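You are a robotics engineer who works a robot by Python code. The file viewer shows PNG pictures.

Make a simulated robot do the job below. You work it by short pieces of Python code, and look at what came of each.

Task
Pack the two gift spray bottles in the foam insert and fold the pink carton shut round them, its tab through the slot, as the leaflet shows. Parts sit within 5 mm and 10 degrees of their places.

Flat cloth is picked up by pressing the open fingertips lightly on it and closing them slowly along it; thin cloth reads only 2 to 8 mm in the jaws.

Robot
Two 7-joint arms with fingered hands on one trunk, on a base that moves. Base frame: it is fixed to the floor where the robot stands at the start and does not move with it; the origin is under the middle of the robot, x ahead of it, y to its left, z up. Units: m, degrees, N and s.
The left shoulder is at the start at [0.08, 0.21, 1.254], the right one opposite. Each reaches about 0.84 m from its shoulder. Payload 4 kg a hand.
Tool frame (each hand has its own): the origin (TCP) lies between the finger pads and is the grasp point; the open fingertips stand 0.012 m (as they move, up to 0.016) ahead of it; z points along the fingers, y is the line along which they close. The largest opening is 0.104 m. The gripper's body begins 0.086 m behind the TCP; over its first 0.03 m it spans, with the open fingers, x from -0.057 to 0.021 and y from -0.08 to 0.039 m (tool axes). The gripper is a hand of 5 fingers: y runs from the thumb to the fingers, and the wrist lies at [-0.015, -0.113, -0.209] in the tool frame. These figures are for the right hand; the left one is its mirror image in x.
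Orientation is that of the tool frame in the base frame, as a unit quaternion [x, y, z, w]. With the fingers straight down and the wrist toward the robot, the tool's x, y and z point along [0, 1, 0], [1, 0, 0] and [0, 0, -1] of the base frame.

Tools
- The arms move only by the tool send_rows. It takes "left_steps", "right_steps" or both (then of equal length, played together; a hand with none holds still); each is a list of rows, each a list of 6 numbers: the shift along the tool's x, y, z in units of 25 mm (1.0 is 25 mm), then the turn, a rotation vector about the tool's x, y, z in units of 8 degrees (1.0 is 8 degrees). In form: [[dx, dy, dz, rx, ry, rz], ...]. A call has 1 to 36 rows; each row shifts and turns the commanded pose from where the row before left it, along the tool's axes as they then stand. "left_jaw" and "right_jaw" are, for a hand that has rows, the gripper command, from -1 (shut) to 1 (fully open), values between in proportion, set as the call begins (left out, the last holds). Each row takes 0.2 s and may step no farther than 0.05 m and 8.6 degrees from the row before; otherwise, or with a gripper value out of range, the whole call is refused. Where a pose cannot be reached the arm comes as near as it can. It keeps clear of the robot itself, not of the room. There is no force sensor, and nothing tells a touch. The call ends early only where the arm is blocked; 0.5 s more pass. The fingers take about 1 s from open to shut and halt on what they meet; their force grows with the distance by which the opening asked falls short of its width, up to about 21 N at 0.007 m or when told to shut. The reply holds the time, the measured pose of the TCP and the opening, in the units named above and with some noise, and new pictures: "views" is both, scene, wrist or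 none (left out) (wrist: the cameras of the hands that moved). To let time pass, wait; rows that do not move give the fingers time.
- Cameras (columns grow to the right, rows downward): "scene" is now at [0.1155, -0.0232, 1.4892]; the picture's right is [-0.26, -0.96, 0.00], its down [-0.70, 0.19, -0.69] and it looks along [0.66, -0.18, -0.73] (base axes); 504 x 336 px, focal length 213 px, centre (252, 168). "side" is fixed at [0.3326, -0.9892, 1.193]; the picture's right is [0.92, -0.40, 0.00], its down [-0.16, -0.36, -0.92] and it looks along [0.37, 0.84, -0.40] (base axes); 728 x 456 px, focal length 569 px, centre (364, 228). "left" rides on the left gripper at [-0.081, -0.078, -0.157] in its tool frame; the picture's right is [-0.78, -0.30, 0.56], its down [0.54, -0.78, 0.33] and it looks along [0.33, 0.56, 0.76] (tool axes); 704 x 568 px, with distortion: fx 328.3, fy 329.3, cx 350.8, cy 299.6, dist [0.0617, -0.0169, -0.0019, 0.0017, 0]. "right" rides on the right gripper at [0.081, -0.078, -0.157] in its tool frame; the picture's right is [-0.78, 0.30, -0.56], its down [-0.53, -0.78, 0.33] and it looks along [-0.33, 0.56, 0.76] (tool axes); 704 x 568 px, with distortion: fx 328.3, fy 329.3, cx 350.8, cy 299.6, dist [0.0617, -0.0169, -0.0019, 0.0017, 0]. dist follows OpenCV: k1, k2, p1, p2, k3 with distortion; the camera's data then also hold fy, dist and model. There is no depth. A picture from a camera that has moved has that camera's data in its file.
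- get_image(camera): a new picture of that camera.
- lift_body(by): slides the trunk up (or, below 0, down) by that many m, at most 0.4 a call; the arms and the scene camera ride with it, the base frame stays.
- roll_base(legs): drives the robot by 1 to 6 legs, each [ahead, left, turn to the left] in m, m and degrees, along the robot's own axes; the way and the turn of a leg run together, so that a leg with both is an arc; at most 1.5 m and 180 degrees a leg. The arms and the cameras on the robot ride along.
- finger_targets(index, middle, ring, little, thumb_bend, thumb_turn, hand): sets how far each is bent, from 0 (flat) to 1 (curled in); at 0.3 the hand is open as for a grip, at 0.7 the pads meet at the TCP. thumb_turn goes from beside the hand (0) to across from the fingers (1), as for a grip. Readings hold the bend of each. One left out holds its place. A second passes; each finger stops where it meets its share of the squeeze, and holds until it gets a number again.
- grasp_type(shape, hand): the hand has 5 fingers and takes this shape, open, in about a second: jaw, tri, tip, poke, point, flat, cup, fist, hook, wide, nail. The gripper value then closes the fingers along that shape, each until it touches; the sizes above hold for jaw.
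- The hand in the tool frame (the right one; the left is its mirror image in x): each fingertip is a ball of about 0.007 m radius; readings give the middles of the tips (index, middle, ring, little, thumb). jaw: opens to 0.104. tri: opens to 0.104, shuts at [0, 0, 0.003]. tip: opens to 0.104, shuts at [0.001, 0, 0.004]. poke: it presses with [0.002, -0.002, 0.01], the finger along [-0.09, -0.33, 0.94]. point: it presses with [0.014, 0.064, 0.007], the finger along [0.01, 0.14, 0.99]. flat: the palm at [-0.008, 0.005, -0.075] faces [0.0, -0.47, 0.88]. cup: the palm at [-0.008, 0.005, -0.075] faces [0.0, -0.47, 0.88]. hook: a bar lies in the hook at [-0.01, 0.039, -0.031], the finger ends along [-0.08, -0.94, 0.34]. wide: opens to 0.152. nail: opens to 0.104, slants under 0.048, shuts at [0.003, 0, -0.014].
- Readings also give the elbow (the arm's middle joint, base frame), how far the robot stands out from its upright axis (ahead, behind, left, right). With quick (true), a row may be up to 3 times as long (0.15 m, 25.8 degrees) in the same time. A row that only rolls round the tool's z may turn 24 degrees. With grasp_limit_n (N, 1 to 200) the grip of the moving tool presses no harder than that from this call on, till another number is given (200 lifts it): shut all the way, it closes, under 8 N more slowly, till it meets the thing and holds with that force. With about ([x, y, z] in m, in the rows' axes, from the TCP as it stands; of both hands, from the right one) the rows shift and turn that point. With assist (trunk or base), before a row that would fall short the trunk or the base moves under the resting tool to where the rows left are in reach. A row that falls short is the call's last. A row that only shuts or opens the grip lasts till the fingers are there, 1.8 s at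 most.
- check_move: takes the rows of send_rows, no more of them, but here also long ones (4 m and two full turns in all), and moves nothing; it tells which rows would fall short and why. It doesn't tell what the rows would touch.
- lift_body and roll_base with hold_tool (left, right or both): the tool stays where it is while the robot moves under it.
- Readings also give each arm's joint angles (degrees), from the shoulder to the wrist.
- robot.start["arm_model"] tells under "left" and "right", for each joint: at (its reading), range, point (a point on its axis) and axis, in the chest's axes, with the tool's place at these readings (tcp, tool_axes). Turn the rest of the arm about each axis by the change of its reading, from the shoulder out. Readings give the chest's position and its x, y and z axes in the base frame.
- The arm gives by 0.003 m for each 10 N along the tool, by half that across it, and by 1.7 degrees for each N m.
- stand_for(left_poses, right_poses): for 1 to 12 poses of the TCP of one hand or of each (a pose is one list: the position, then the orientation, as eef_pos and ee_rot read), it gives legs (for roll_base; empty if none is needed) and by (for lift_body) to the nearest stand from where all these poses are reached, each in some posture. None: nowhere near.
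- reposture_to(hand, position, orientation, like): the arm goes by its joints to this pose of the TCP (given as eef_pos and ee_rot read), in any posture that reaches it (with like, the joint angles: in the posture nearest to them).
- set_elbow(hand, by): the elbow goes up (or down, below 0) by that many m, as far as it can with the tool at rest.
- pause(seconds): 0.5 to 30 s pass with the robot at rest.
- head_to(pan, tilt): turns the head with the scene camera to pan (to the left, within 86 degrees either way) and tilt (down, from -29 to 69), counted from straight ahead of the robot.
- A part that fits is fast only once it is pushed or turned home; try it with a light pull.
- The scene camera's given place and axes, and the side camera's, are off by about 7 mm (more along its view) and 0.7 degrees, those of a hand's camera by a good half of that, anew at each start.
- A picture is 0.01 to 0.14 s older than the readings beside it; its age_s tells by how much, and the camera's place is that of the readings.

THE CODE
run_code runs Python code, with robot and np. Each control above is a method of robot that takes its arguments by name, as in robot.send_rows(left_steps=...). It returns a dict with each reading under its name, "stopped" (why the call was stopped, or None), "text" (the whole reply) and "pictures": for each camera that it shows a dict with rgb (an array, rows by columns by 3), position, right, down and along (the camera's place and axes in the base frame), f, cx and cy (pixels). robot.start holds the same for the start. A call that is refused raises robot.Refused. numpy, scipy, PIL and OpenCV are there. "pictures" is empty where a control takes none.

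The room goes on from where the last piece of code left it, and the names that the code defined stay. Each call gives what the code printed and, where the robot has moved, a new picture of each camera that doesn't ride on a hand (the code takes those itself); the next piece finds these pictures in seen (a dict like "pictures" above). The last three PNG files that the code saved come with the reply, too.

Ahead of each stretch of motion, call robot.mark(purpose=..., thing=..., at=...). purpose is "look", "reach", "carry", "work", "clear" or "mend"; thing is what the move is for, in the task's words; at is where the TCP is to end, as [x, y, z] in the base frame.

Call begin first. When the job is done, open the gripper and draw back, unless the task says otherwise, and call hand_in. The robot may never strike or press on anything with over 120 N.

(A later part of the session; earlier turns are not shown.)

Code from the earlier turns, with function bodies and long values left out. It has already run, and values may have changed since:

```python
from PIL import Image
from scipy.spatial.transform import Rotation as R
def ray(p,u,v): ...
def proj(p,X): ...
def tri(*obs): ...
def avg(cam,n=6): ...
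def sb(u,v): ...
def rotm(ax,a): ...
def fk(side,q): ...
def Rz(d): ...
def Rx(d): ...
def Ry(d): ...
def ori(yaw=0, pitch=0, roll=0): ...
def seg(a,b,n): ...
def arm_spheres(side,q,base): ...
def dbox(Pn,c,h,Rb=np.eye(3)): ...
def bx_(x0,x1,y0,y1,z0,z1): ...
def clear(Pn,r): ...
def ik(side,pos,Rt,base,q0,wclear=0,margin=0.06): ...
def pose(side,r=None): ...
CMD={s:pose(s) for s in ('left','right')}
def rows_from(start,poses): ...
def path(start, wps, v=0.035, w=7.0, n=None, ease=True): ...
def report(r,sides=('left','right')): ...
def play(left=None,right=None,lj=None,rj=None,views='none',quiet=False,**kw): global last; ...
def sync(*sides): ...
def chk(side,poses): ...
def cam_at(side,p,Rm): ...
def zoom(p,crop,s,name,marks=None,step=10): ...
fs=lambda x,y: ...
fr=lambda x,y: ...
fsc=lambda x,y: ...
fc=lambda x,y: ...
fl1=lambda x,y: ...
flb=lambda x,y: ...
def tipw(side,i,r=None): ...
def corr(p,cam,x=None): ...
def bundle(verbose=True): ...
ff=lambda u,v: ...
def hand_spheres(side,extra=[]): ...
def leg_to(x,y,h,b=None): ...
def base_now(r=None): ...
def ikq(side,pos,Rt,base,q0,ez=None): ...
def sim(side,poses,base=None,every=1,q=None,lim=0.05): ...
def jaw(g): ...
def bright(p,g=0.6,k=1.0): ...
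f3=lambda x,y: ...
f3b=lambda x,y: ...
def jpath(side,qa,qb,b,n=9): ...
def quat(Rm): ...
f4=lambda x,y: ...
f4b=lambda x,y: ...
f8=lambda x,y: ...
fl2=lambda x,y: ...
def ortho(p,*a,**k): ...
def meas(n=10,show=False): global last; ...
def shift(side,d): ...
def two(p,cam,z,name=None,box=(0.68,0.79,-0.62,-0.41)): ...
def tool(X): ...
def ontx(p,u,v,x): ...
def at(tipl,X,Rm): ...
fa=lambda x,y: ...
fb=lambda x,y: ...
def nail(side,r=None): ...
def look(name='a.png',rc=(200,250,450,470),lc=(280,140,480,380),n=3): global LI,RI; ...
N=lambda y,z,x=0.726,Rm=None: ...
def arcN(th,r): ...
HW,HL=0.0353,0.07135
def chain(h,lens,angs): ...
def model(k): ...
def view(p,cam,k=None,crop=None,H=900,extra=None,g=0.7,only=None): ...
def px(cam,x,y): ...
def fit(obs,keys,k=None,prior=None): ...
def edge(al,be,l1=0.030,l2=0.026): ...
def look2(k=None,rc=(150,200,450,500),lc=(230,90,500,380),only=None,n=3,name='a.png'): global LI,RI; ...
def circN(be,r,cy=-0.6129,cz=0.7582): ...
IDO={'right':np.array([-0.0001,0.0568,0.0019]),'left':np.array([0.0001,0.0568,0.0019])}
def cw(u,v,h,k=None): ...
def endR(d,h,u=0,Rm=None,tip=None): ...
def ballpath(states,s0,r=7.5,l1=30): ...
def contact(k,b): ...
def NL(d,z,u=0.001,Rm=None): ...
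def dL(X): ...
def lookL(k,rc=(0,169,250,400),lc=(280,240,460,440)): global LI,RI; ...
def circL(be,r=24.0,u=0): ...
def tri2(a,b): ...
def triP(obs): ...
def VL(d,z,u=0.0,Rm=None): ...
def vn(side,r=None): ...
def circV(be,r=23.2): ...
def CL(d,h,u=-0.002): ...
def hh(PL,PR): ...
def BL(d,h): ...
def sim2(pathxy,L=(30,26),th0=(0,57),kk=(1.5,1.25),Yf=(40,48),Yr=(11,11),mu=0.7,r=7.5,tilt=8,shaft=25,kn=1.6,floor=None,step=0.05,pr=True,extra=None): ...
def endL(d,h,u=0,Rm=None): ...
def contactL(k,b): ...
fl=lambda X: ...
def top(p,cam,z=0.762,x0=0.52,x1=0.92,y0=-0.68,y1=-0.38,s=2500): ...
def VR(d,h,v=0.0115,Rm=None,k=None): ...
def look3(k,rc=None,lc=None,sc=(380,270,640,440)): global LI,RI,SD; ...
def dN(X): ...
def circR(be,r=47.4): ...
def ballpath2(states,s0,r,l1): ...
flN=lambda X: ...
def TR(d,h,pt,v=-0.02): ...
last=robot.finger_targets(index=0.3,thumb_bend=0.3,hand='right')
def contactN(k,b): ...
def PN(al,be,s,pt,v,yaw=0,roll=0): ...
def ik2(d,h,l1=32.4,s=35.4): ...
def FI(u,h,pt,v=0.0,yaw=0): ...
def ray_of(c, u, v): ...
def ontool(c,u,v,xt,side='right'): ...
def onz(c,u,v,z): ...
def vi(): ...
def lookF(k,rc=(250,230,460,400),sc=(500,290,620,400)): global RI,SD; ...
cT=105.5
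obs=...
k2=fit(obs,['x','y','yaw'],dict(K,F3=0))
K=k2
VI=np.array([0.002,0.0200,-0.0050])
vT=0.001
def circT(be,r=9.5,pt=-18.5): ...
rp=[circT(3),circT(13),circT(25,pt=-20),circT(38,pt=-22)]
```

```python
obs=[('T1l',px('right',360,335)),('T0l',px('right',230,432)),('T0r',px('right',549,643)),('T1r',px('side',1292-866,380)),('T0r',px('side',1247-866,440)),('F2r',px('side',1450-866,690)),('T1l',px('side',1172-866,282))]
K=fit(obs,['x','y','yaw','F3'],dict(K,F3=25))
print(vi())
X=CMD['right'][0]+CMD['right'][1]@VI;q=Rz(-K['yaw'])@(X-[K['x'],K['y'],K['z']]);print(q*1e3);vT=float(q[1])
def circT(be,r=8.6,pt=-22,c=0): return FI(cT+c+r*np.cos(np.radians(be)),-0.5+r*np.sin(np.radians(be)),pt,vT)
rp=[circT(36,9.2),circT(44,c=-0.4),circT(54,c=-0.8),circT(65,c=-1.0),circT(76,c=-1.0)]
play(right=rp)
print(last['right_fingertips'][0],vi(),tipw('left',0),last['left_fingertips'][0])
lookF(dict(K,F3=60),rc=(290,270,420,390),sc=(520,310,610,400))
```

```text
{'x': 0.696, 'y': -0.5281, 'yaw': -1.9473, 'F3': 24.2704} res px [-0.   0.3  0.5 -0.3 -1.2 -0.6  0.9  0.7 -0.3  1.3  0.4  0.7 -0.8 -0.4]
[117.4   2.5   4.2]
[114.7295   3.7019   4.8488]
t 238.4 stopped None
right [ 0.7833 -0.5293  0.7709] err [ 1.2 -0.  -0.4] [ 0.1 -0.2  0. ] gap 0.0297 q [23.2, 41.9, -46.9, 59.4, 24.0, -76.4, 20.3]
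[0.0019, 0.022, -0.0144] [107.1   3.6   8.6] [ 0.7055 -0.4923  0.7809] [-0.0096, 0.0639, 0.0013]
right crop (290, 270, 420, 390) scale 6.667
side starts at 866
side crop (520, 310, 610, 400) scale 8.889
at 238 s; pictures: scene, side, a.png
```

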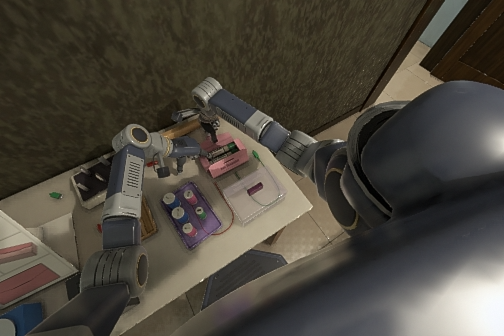

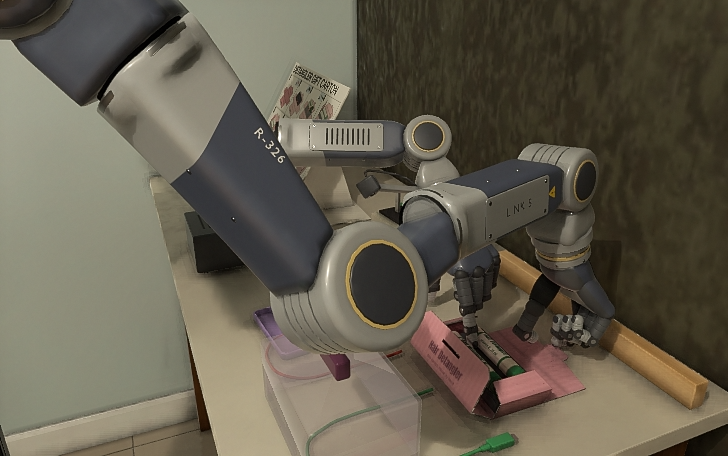

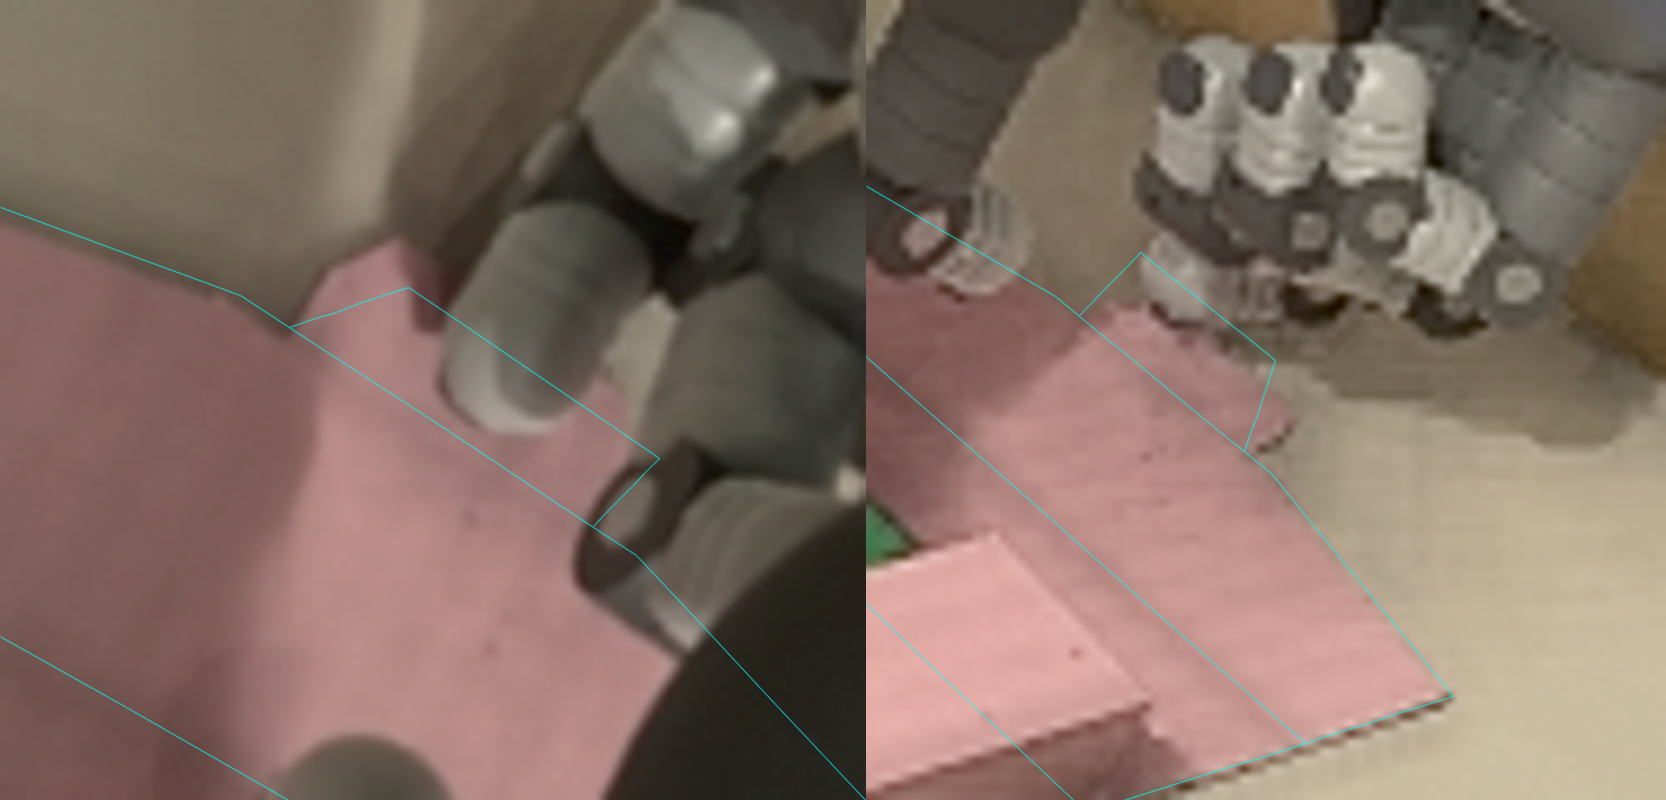

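```python
K['F3']=0
IB=np.array([0.002,0.0225,-0.0137])
def FB(u,h,pt,v=-0.029): return at(IB,cw(u*1e-3,v,h*1e-3),ori(K['yaw'],pt,0))
def LB(u,h,v=0.038): return at(IDO['left'],cw(u*1e-3,v,h*1e-3),ori(-90,-1.5,0))
L0=CMD['left']
lp=path(L0,[(L0[0]+[0,0,0.022],L0[1]),LB(-8,70),LB(-38,79)],n=8)
rp=path(CMD['right'],[FB(117,16,-20,-0.016),FB(116,9,-19)],n=6)
print([hh(a,b)[0] for a,b in zip(lp,rp+[rp[-1]]*2)])
robot.mark(purpose='mend',thing='pink carton: get a finger under the tab lid',at=[float(x) for x in rp[-1][0]])
play(left=lp,right=rp)
print(last['left_fingertips'][0],tipw('left',0))
ex=np.array([tipw('left',0)])
LI=avg('left',4);SD=avg('side',6);RI=avg('right',3)
a=view(LI,'left',K,(250,130,480,430),H=900,extra=ex);b=view(SD,'side',K,(390,270,600,430),H=900,extra=ex)
Image.fromarray(a).save('a.png');Image.fromarray(b).save('b.png')
```

```text
[np.float64(0.0281), np.float64(0.0274), np.float64(0.0208), np.float64(0.0109), np.float64(0.0071), np.float64(0.0125), np.float64(0.0215), np.float64(0.0267)]
t 240.9 stopped None
left [ 0.6671 -0.4308  0.8448] err [0.8 0.1 1.5] [-0.   0.  -0.3] gap 0.0985 q [-19.1, 34.5, -12.0, 71.2, 37.6, -86.7, -58.4]
right [ 0.7856 -0.5629  0.7645] err [ 0.5 -0.8  0.5] [0.1 0.1 0.1] gap 0.0298 q [28.1, 39.7, -46.5, 60.9, 22.7, -73.1, 16.0]
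[-0.013, 0.0538, 0.0049] [ 0.6538 -0.4844  0.8385]
left crop (250, 130, 480, 430) scale 3.0
side crop (390, 270, 600, 430) scale 5.625
at 241 s; pictures: scene, side, a.png, b.png
```

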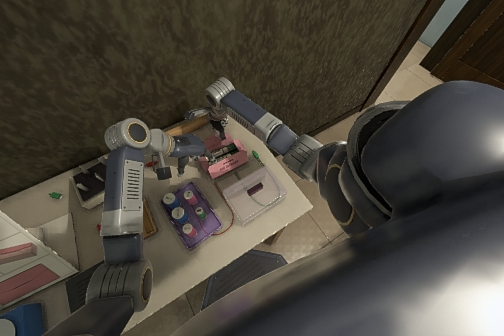

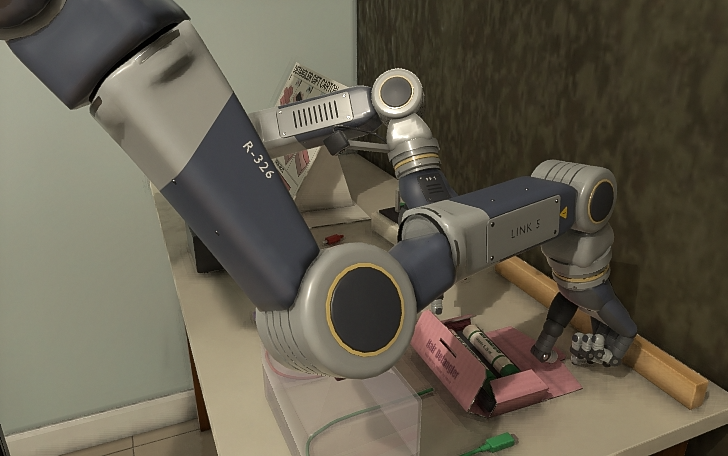

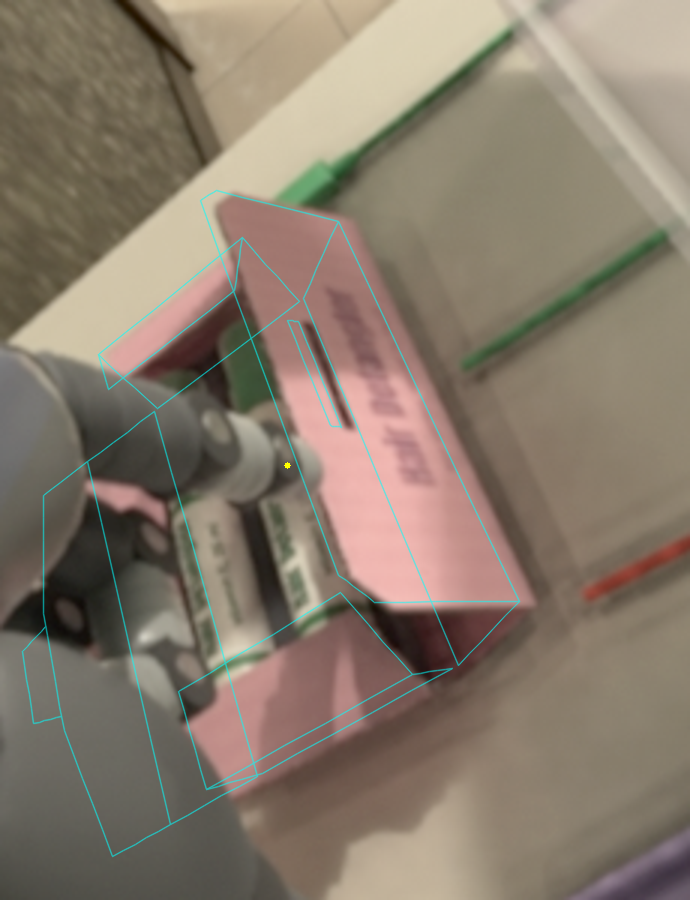

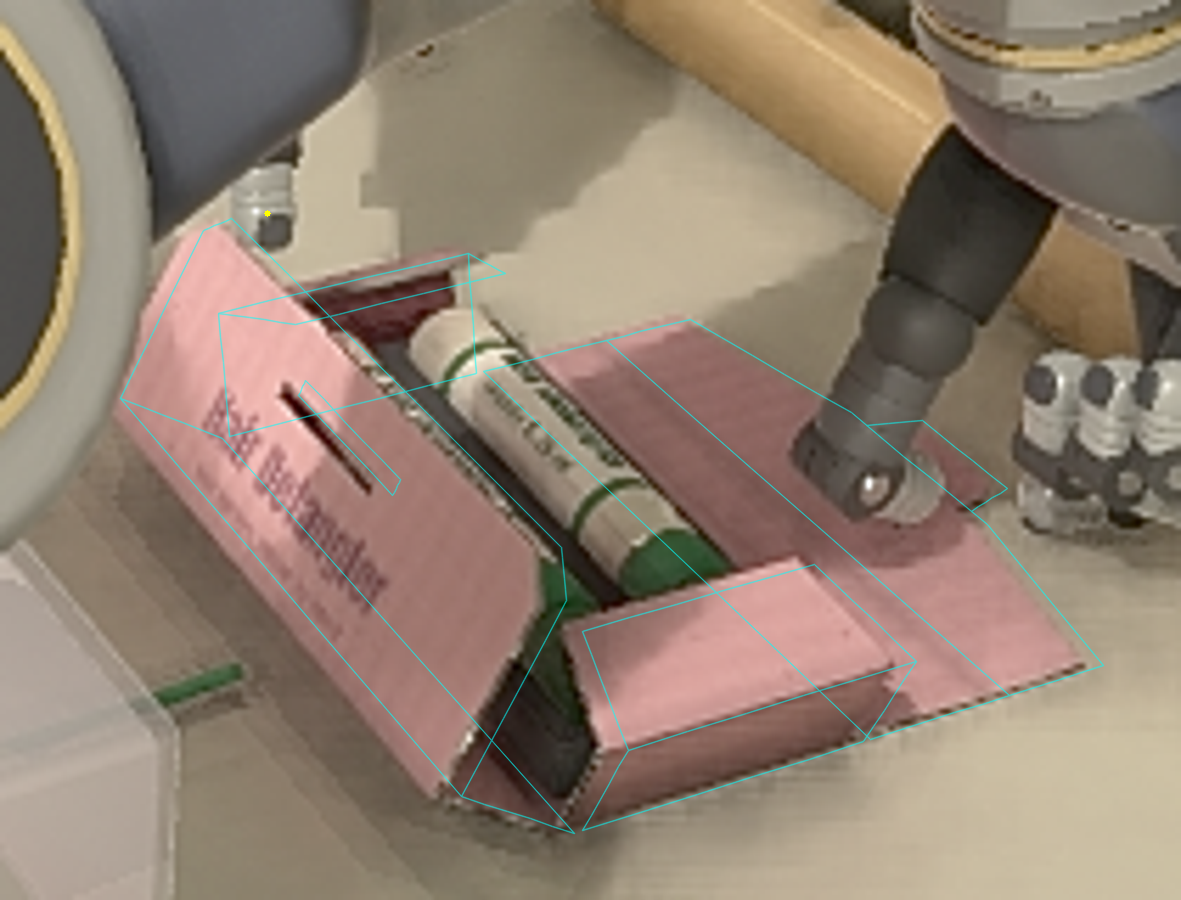

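```python
obs=[('N1l',px('left',535,606)),('N2l',px('left',378,604)),('N3l',px('left',347,577)),('N3r',px('left',216,205)),('N2r',px('left',232,193)),('N1r',px('left',354,219)),('Sal',px('left',354,428)),('Sar',px('left',312,322)),
('N1r',px('side',436,797)),('N2r',px('side',538,606)),('N3r',px('side',536,553)),('N3l',px('side',214,226)),('F2r',px('side',1086,661)),('N0r',px('side',554,829))]
K=fit(obs,['x','y','yaw','N1','N2'])
M=model(K);tp=tipw('left',0)
e=M['N3l']+(M['N3r']-M['N3l'])*(tp[1]-M['N3l'][1])/(M['N3r'][1]-M['N3l'][1]);print('edge',e,'tip',tp)
a=view(LI,'left',K,(300,240,400,340),H=800,extra=np.array([tp]));b=view(SD,'side',K,(415,290,465,340),H=800,extra=np.array([tp]))
Image.fromarray(np.hstack([a,b])).save('a.png')
```

```text
{'x': 0.6933, 'y': -0.5266, 'yaw': -2.7417, 'N1': 31.2333, 'N2': 86.4382} res px [-0.8 -0.3  2.7  1.2  1.1  1.3 -0.8 -1.4 -0.9 -1.  -0.3 -0.2  0.1  0.5 -0.1  0.2 -0.3  0.5  1.  -0.1  0.8 -0.1  1.3 -0.7  0.5  1.5 -0.2  0.5]
edge [ 0.656  -0.4844  0.8226] tip [ 0.6538 -0.4844  0.8385]
left crop (300, 240, 400, 340) scale 8.0
side crop (415, 290, 465, 340) scale 16.0
at 241 s; pictures: a.png
```

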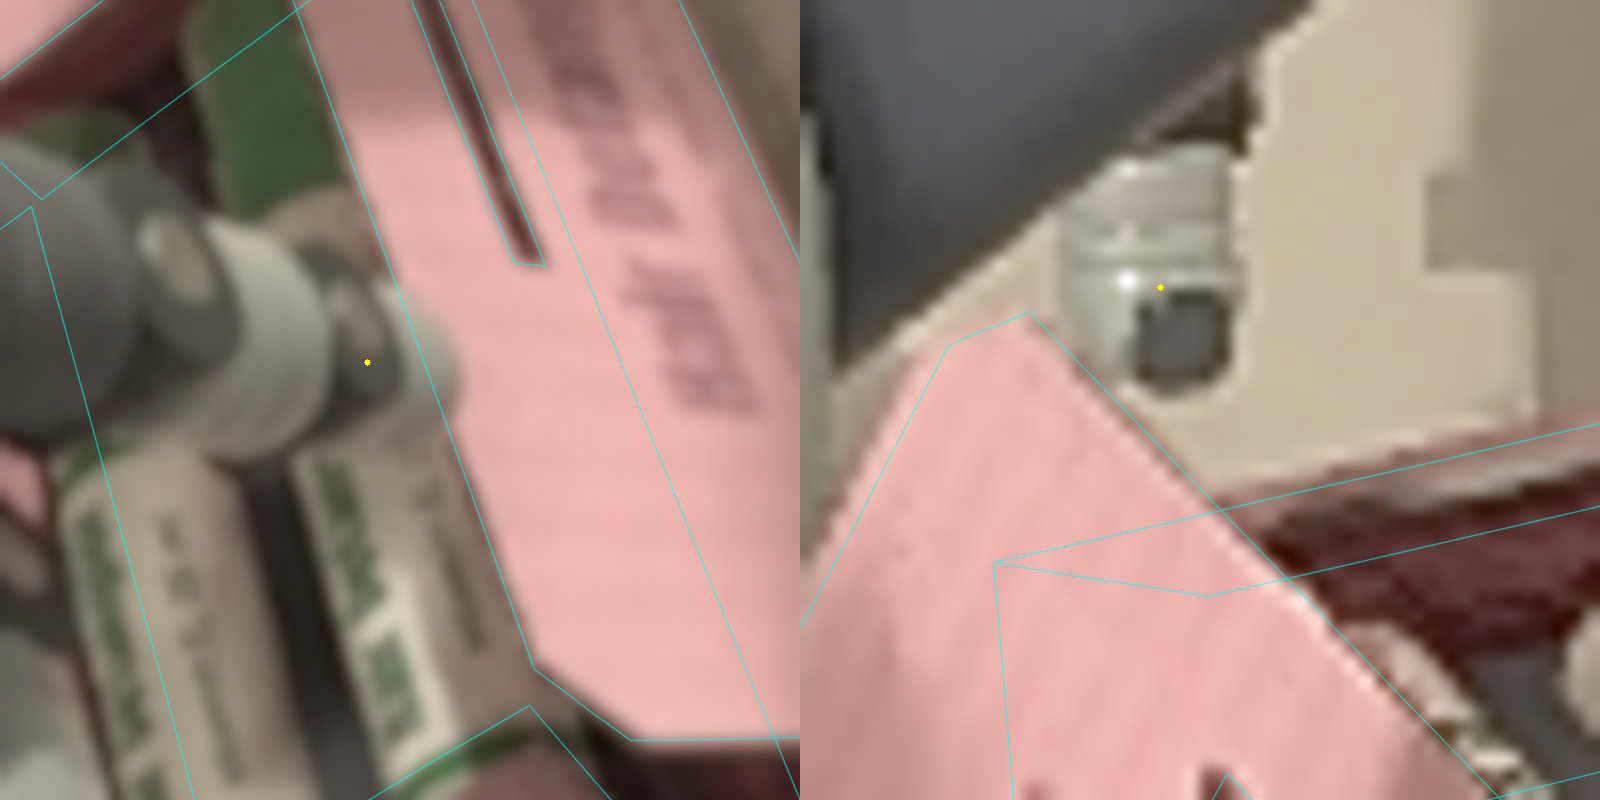

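```python
L0=CMD['left']
offs=[(0.003,-0.002),(0.0039,-0.0055),(0.0039,-0.0085),(0.0034,-0.0108),(0.0027,-0.0128),(0.002,-0.0145)]
lp=[(L0[0]+[dx,0,dz],L0[1]) for dx,dz in offs]
robot.mark(purpose='work',thing='pink carton: tip the tab side up',at=[float(x) for x in lp[-1][0]])
play(left=lp)
print(last['left_fingertips'][0],tipw('left',0))
ex=np.array([tipw('left',0),tipw('right',0)])
LI=avg('left',3);SD=avg('side',6);RI=avg('right',3)
a=view(RI,'right',K,(200,230,460,430),H=800,extra=ex,only='FT');b=view(SD,'side',K,(400,280,620,430),H=900,extra=ex)
Image.fromarray(np.hstack([a,view(LI,'left',K,(250,130,480,430),H=800,extra=ex)])).save('a.png');Image.fromarray(b).save('b.png')
```

```text
t 242.3 stopped None
left [ 0.6692 -0.4301  0.8313] err [0.9 0.8 2.5] [-0.1 -0.  -0. ] gap 0.0985 q [-19.0, 34.0, -11.9, 69.3, 37.8, -84.7, -59.8]
[-0.013, 0.0538, 0.0049] [ 0.6562 -0.4838  0.8251]
right crop (200, 230, 460, 430) scale 4.0
side crop (400, 280, 620, 430) scale 6.0
left crop (250, 130, 480, 430) scale 2.667
at 242 s; pictures: scene, side, a.png, b.png
```

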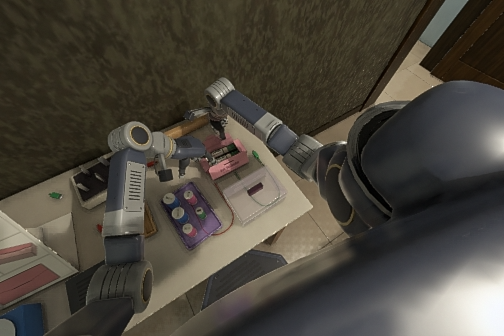

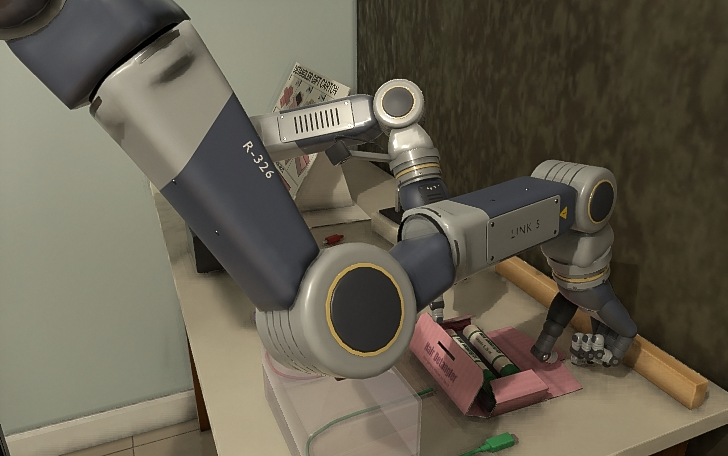

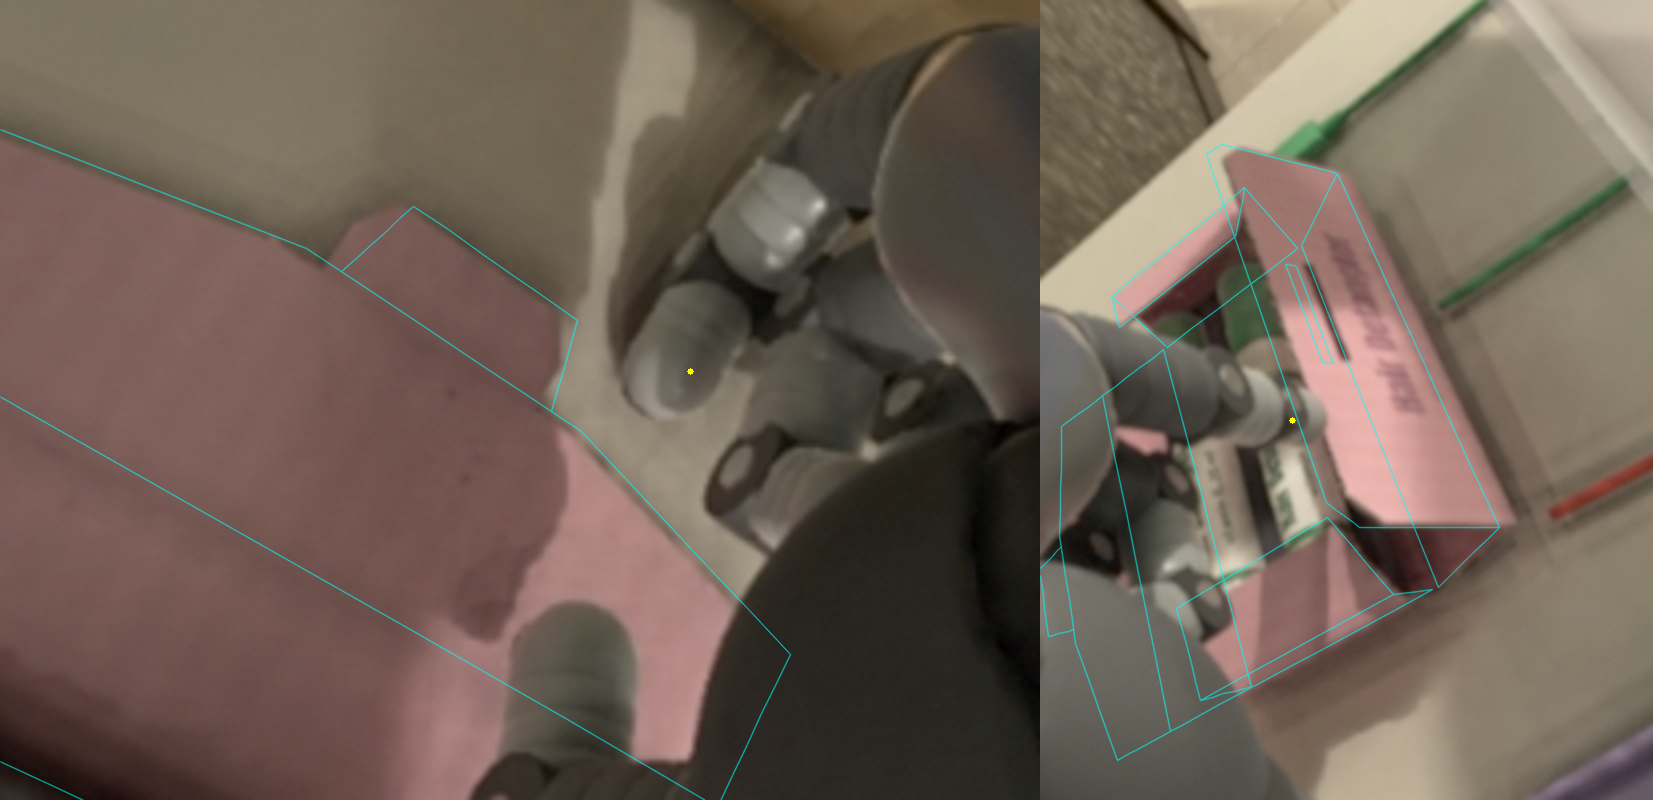

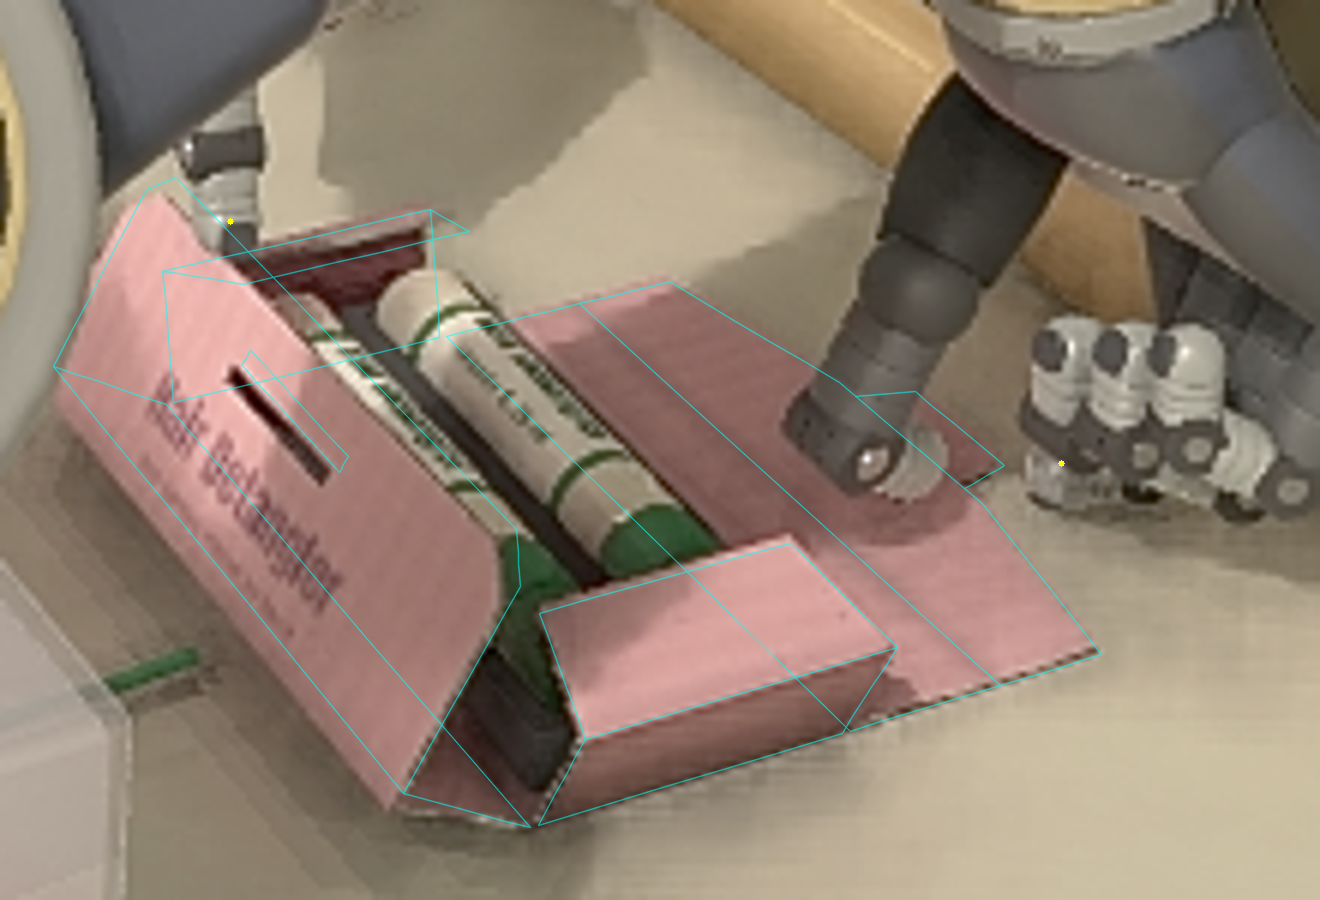

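```python
obs=[('N1l',px('left',1515-1040,521)),('N3l',px('left',1343-1040,497)),('N3r',px('left',1224-1040,158)),('N2r',px('left',1237-1040,148)),('Sal',px('left',1349-1040,359)),('Sar',px('left',1313-1040,262)),
('N1r',px('side',388,808)),('N2r',px('side',500,597)),('N3r',px('side',497,540)),('N3l',px('side',160,194)),('F2r',px('side',1099,651))]
k2=fit(obs,['x','N1','N2'])
M=model(k2);tp=tipw('left',0)
e=M['N3l']+(M['N3r']-M['N3l'])*(tp[1]-M['N3l'][1])/(M['N3r'][1]-M['N3l'][1]);print('edge',e,'tip',tp)
```

```text
{'x': 0.6915, 'N1': 24.7185, 'N2': 93.2184} res px [-0.   0.8  0.5  0.7 -1.3 -1.9 -0.6 -1.7  0.2  0.8 -0.9  0.8 -0.5  0.8  0.3  1.5  0.3  1.6  0.2  0.  -0.8  1. ]
edge [ 0.6527 -0.4838  0.8192] tip [ 0.6562 -0.4838  0.8251]
at 242 s; pictures: none, as the robot has not moved
```

```python
K['x']=0.6922
L0=CMD['left']
lp=[(L0[0]+[dx,0,dz],L0[1]) for dx,dz in [(-0.001,-0.0012),(-0.002,-0.0026),(-0.003,-0.004)]]
play(left=lp)
print(last['left_fingertips'][0],tipw('left',0))
ex=np.array([tipw('left',0),tipw('right',0)])
LI=avg('left',3);SD=avg('side',6);RI=avg('right',3);k2['x']=K['x']
a=view(RI,'right',k2,(200,230,460,430),H=800,extra=ex,only='FT');b=view(SD,'side',k2,(400,280,620,430),H=900,extra=ex)
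Image.fromarray(np.hstack([a,view(LI,'left',k2,(250,130,480,430),H=800,extra=ex)])).save('a.png');Image.fromarray(b).save('b.png')
```

```text
t 243.3 stopped None
left [ 0.6655 -0.4308  0.825 ] err [0.2 0.1 0.2] [-0.1 -0.  -0. ] gap 0.0985 q [-19.1, 33.1, -12.0, 69.5, 37.7, -84.0, -60.1]
[-0.013, 0.0538, 0.0049] [ 0.6525 -0.4845  0.8188]
right crop (200, 230, 460, 430) scale 4.0
side crop (400, 280, 620, 430) scale 6.0
left crop (250, 130, 480, 430) scale 2.667
at 244 s; pictures: scene, side, a.png, b.png
```

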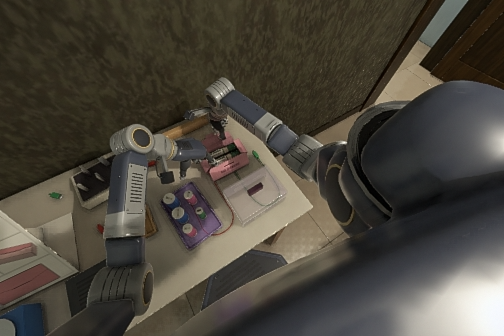

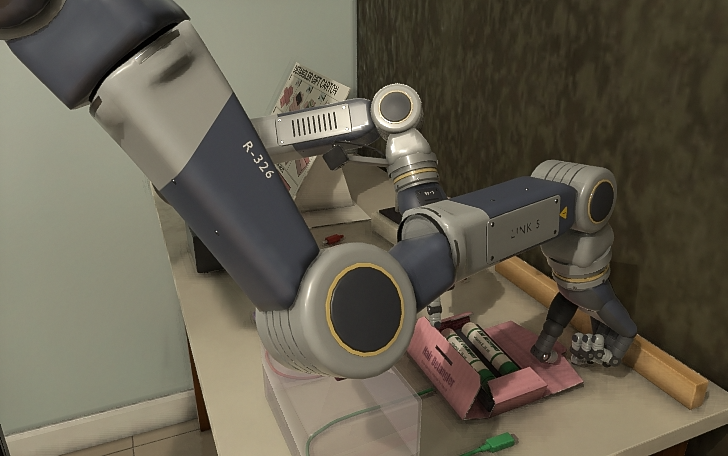

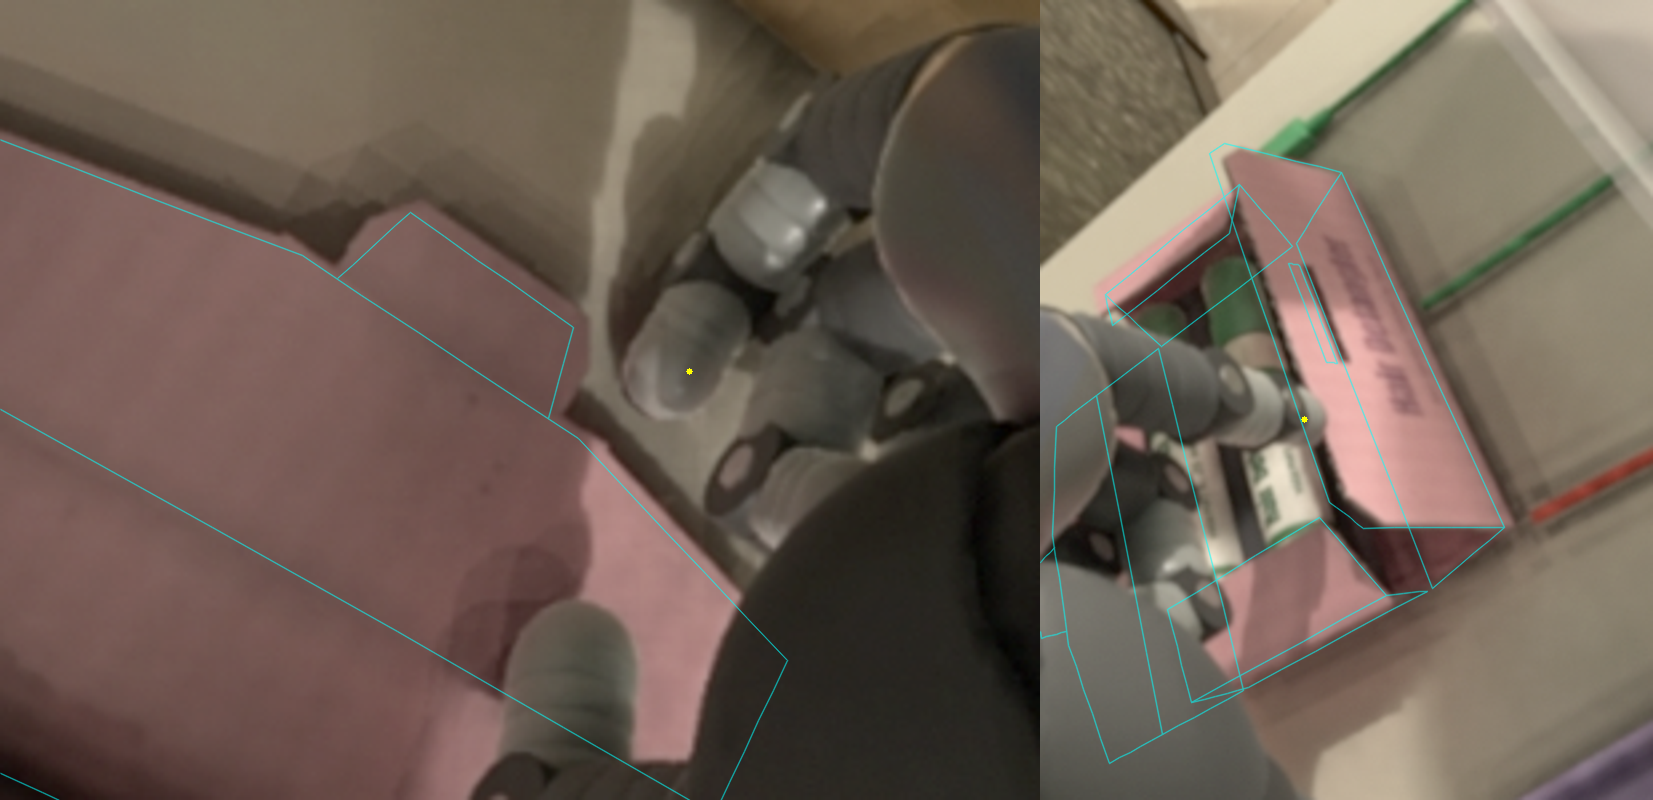

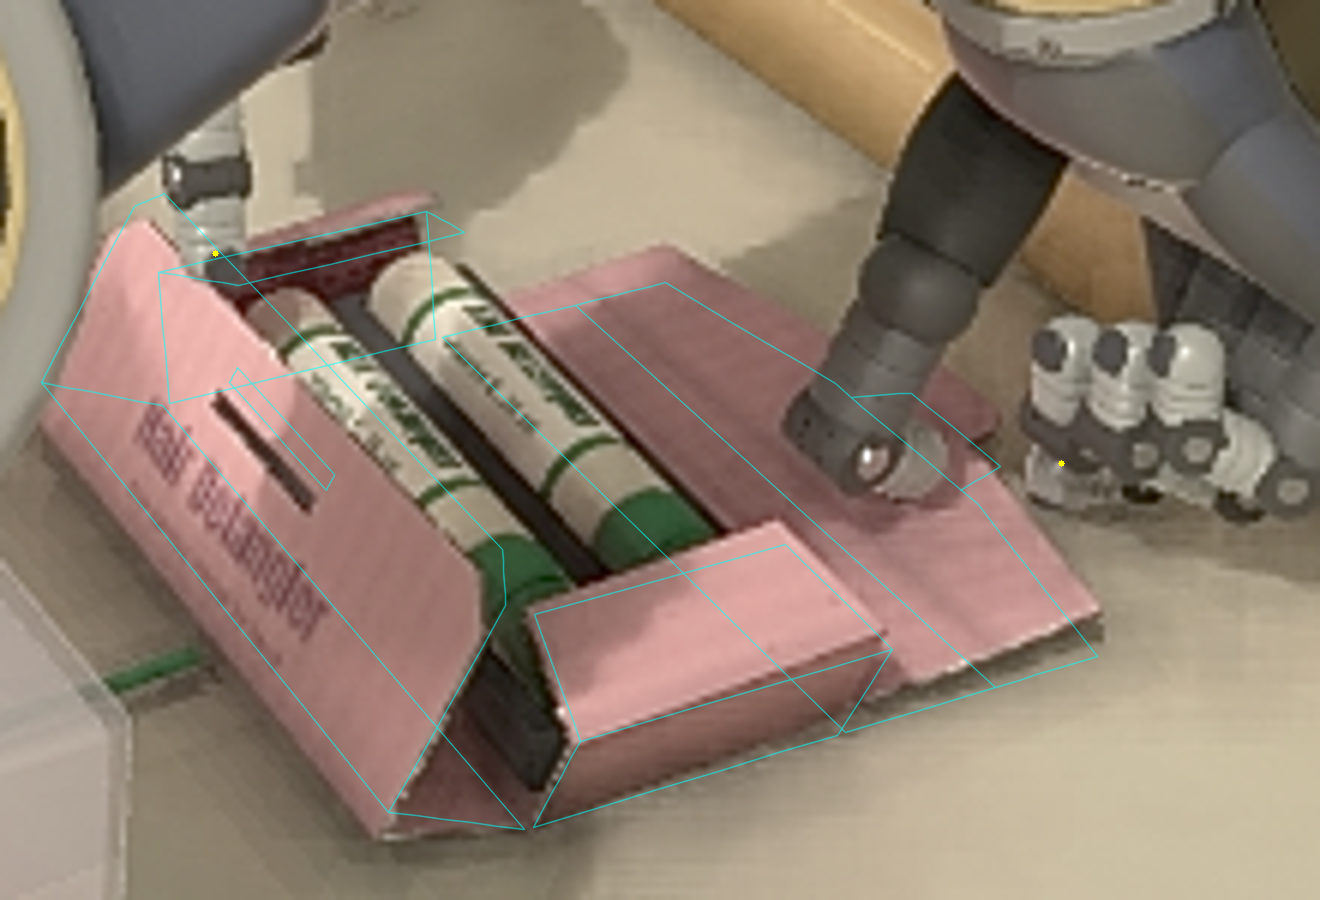

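```python
L0=CMD['left']
lp=[(L0[0]+[-0.0007,0,-0.001],L0[1])]
X=CMD['right'][0]+CMD['right'][1]@IB;print(Rz(-K['yaw'])@(X-[K['x'],K['y'],K['z']])*1e3)
rp=[FB(117,7.5,-19),FB(113,7.2,-19),FB(109,7.2,-19),FB(105,7.4,-19),FB(102,8,-19),FB(101,9,-19)]
robot.mark(purpose='reach',thing='pink carton: under the tab lid',at=[float(x) for x in rp[-1][0]])
play(left=lp,right=rp)
def uvh(X): return (Rz(-K['yaw'])@(np.array(X)-[K['x'],K['y'],K['z']])*1e3).round(1)
print(last['right_fingertips'][0],uvh(tipw('right',0)))
ex=np.array([tipw('left',0),tipw('right',0)])
SD=avg('side',6);RI=avg('right',3)
a=view(RI,'right',K,(200,230,460,430),H=800,extra=ex,only='FT');b=view(SD,'side',K,(400,280,620,430),H=900,extra=ex)
Image.fromarray(a).save('a.png');Image.fromarray(b).save('b.png')
```

```text
[120.2186 -28.6292   9.    ]
t 245.2 stopped None
left [ 0.6649 -0.4307  0.8251] err [0.3 0.2 1.3] [-0.1 -0.  -0. ] gap 0.0985 q [-19.1, 33.0, -12.1, 69.6, 37.6, -84.0, -60.1]
right [ 0.767  -0.5613  0.7653] err [ 1.1 -0.1  1.3] [-0.1 -0.  -0. ] gap 0.0301 q [30.8, 35.8, -47.3, 67.0, 20.1, -75.3, 17.3]
[0.0019, 0.022, -0.0144] [101.9 -29.2  11.2]
right crop (200, 230, 460, 430) scale 4.0
side crop (400, 280, 620, 430) scale 6.0
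at 245 s; pictures: scene, side, a.png, b.png
```

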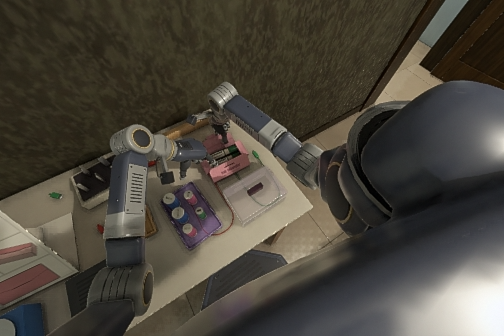

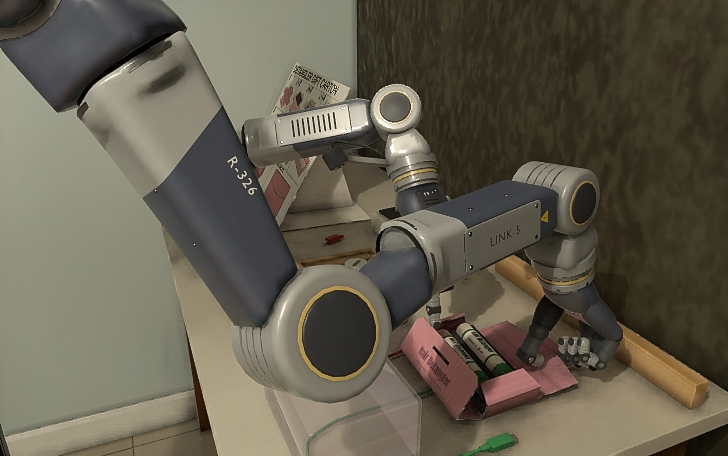

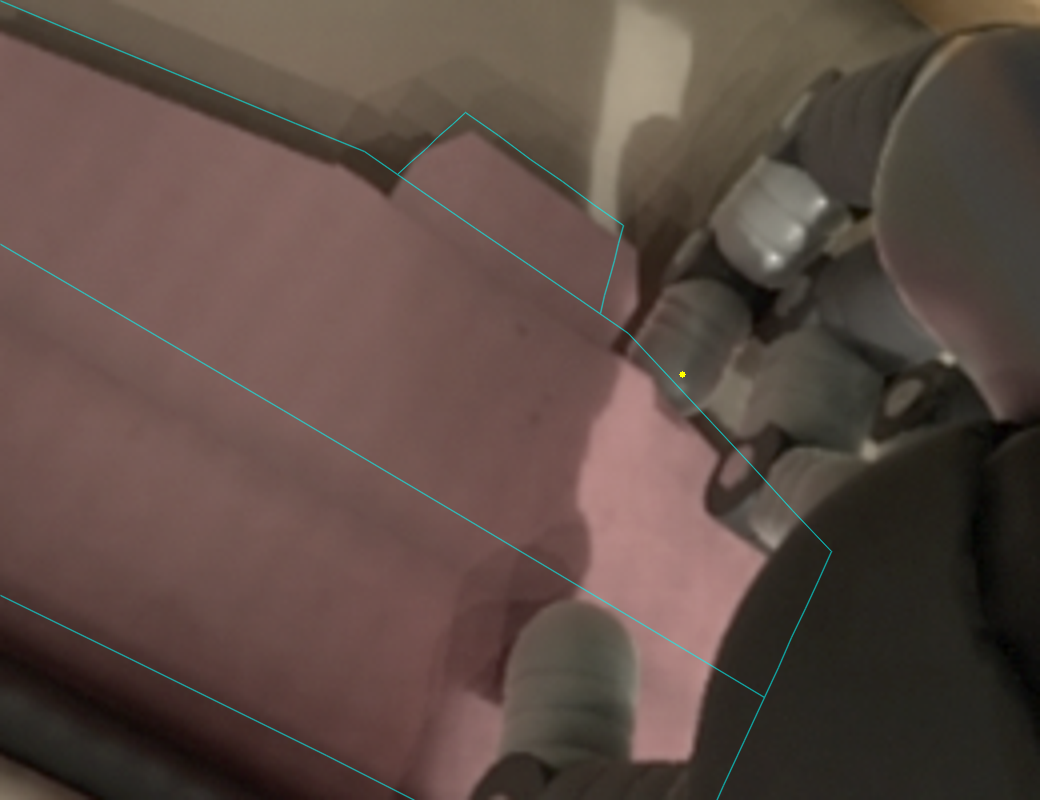

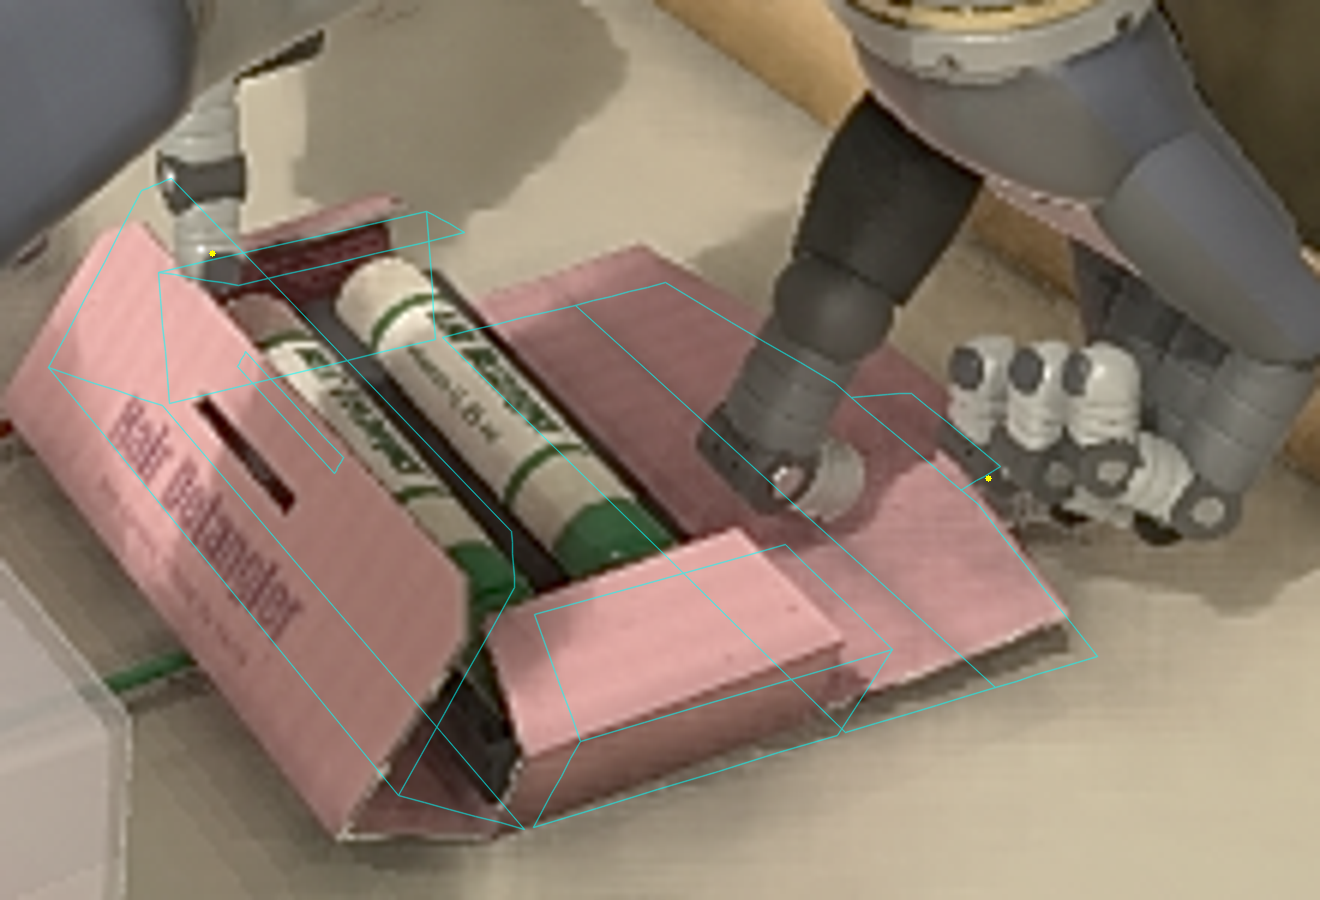

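```python
model0=model
def model(k):
    M=model0(k);t=k.get('tilt',0)
    if abs(t)<1e-9: return M
    o=cw(-HW,0,0,k);Rt=R.from_rotvec(-np.radians(t)*(Rz(k['yaw'])@np.array([0,1.,0]))).as_matrix()
    return {n:o+Rt@(p-o) for n,p in M.items()}
LI=avg('left',3)
obs=[('T1l',px('right',470,131)),('T0l',px('right',389,198)),('T0r',px('right',612,350)),
('N1r',px('side',336,840)),('N2r',px('side',468,640)),('N3r',px('side',466,577)),('N3l',px('side',133,220)),('F2r',px('side',1067,610)),('F2l',px('side',640,243)),('N0r',px('side',494,836)),('R1f',px('side',842,640)),('R1n',px('side',525,755))]
k2=fit(obs,['x','y','yaw','tilt','N1','N2'],dict(K,tilt=6))
M=model(k2);tp=tipw('left',0)
e=M['N3l']+(M['N3r']-M['N3l'])*(tp[1]-M['N3l'][1])/(M['N3r'][1]-M['N3l'][1]);print('edge',e,'tip',tp)
tp=tipw('right',0);e=M['F3r']+(M['F2r']-M['F3r'])*(tp[1]-M['F3r'][1])/(M['F2r'][1]-M['F3r'][1]);print('far edge',e,'tip',tp,M['N1l'],M['N1r'])
ex=np.array([tipw('left',0),tipw('right',0)])
Image.fromarray(np.hstack([view(RI,'right',k2,(300,260,430,390),H=800,extra=ex,only='FT'),view(LI,'left',k2,(250,130,480,430),H=800,extra=ex)])).save('a.png')
```

```text
{'x': 0.6857, 'y': -0.5249, 'yaw': -2.9377, 'tilt': 5.3979, 'N1': 20.9894, 'N2': 105.4994} res px [-0.5  0.3  0.5  0.9 -0.5  0.1  0.6 -0.  -0.3 -0.5 -0.2  0.6  0.4  0.1  0.8  0.   0.4 -0.4 -1.  -0.4  0.9 -1.8  0.7 -1.1]
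edge [ 0.6476 -0.4844  0.813 ] tip [ 0.6519 -0.4844  0.8189]
far edge [ 0.7874 -0.5606  0.7737] tip [ 0.7925 -0.5606  0.7718] [ 0.623  -0.4502  0.7693] [ 0.6156 -0.5928  0.7693]
right crop (300, 260, 430, 390) scale 6.154
left crop (250, 130, 480, 430) scale 2.667
at 245 s; pictures: a.png
```

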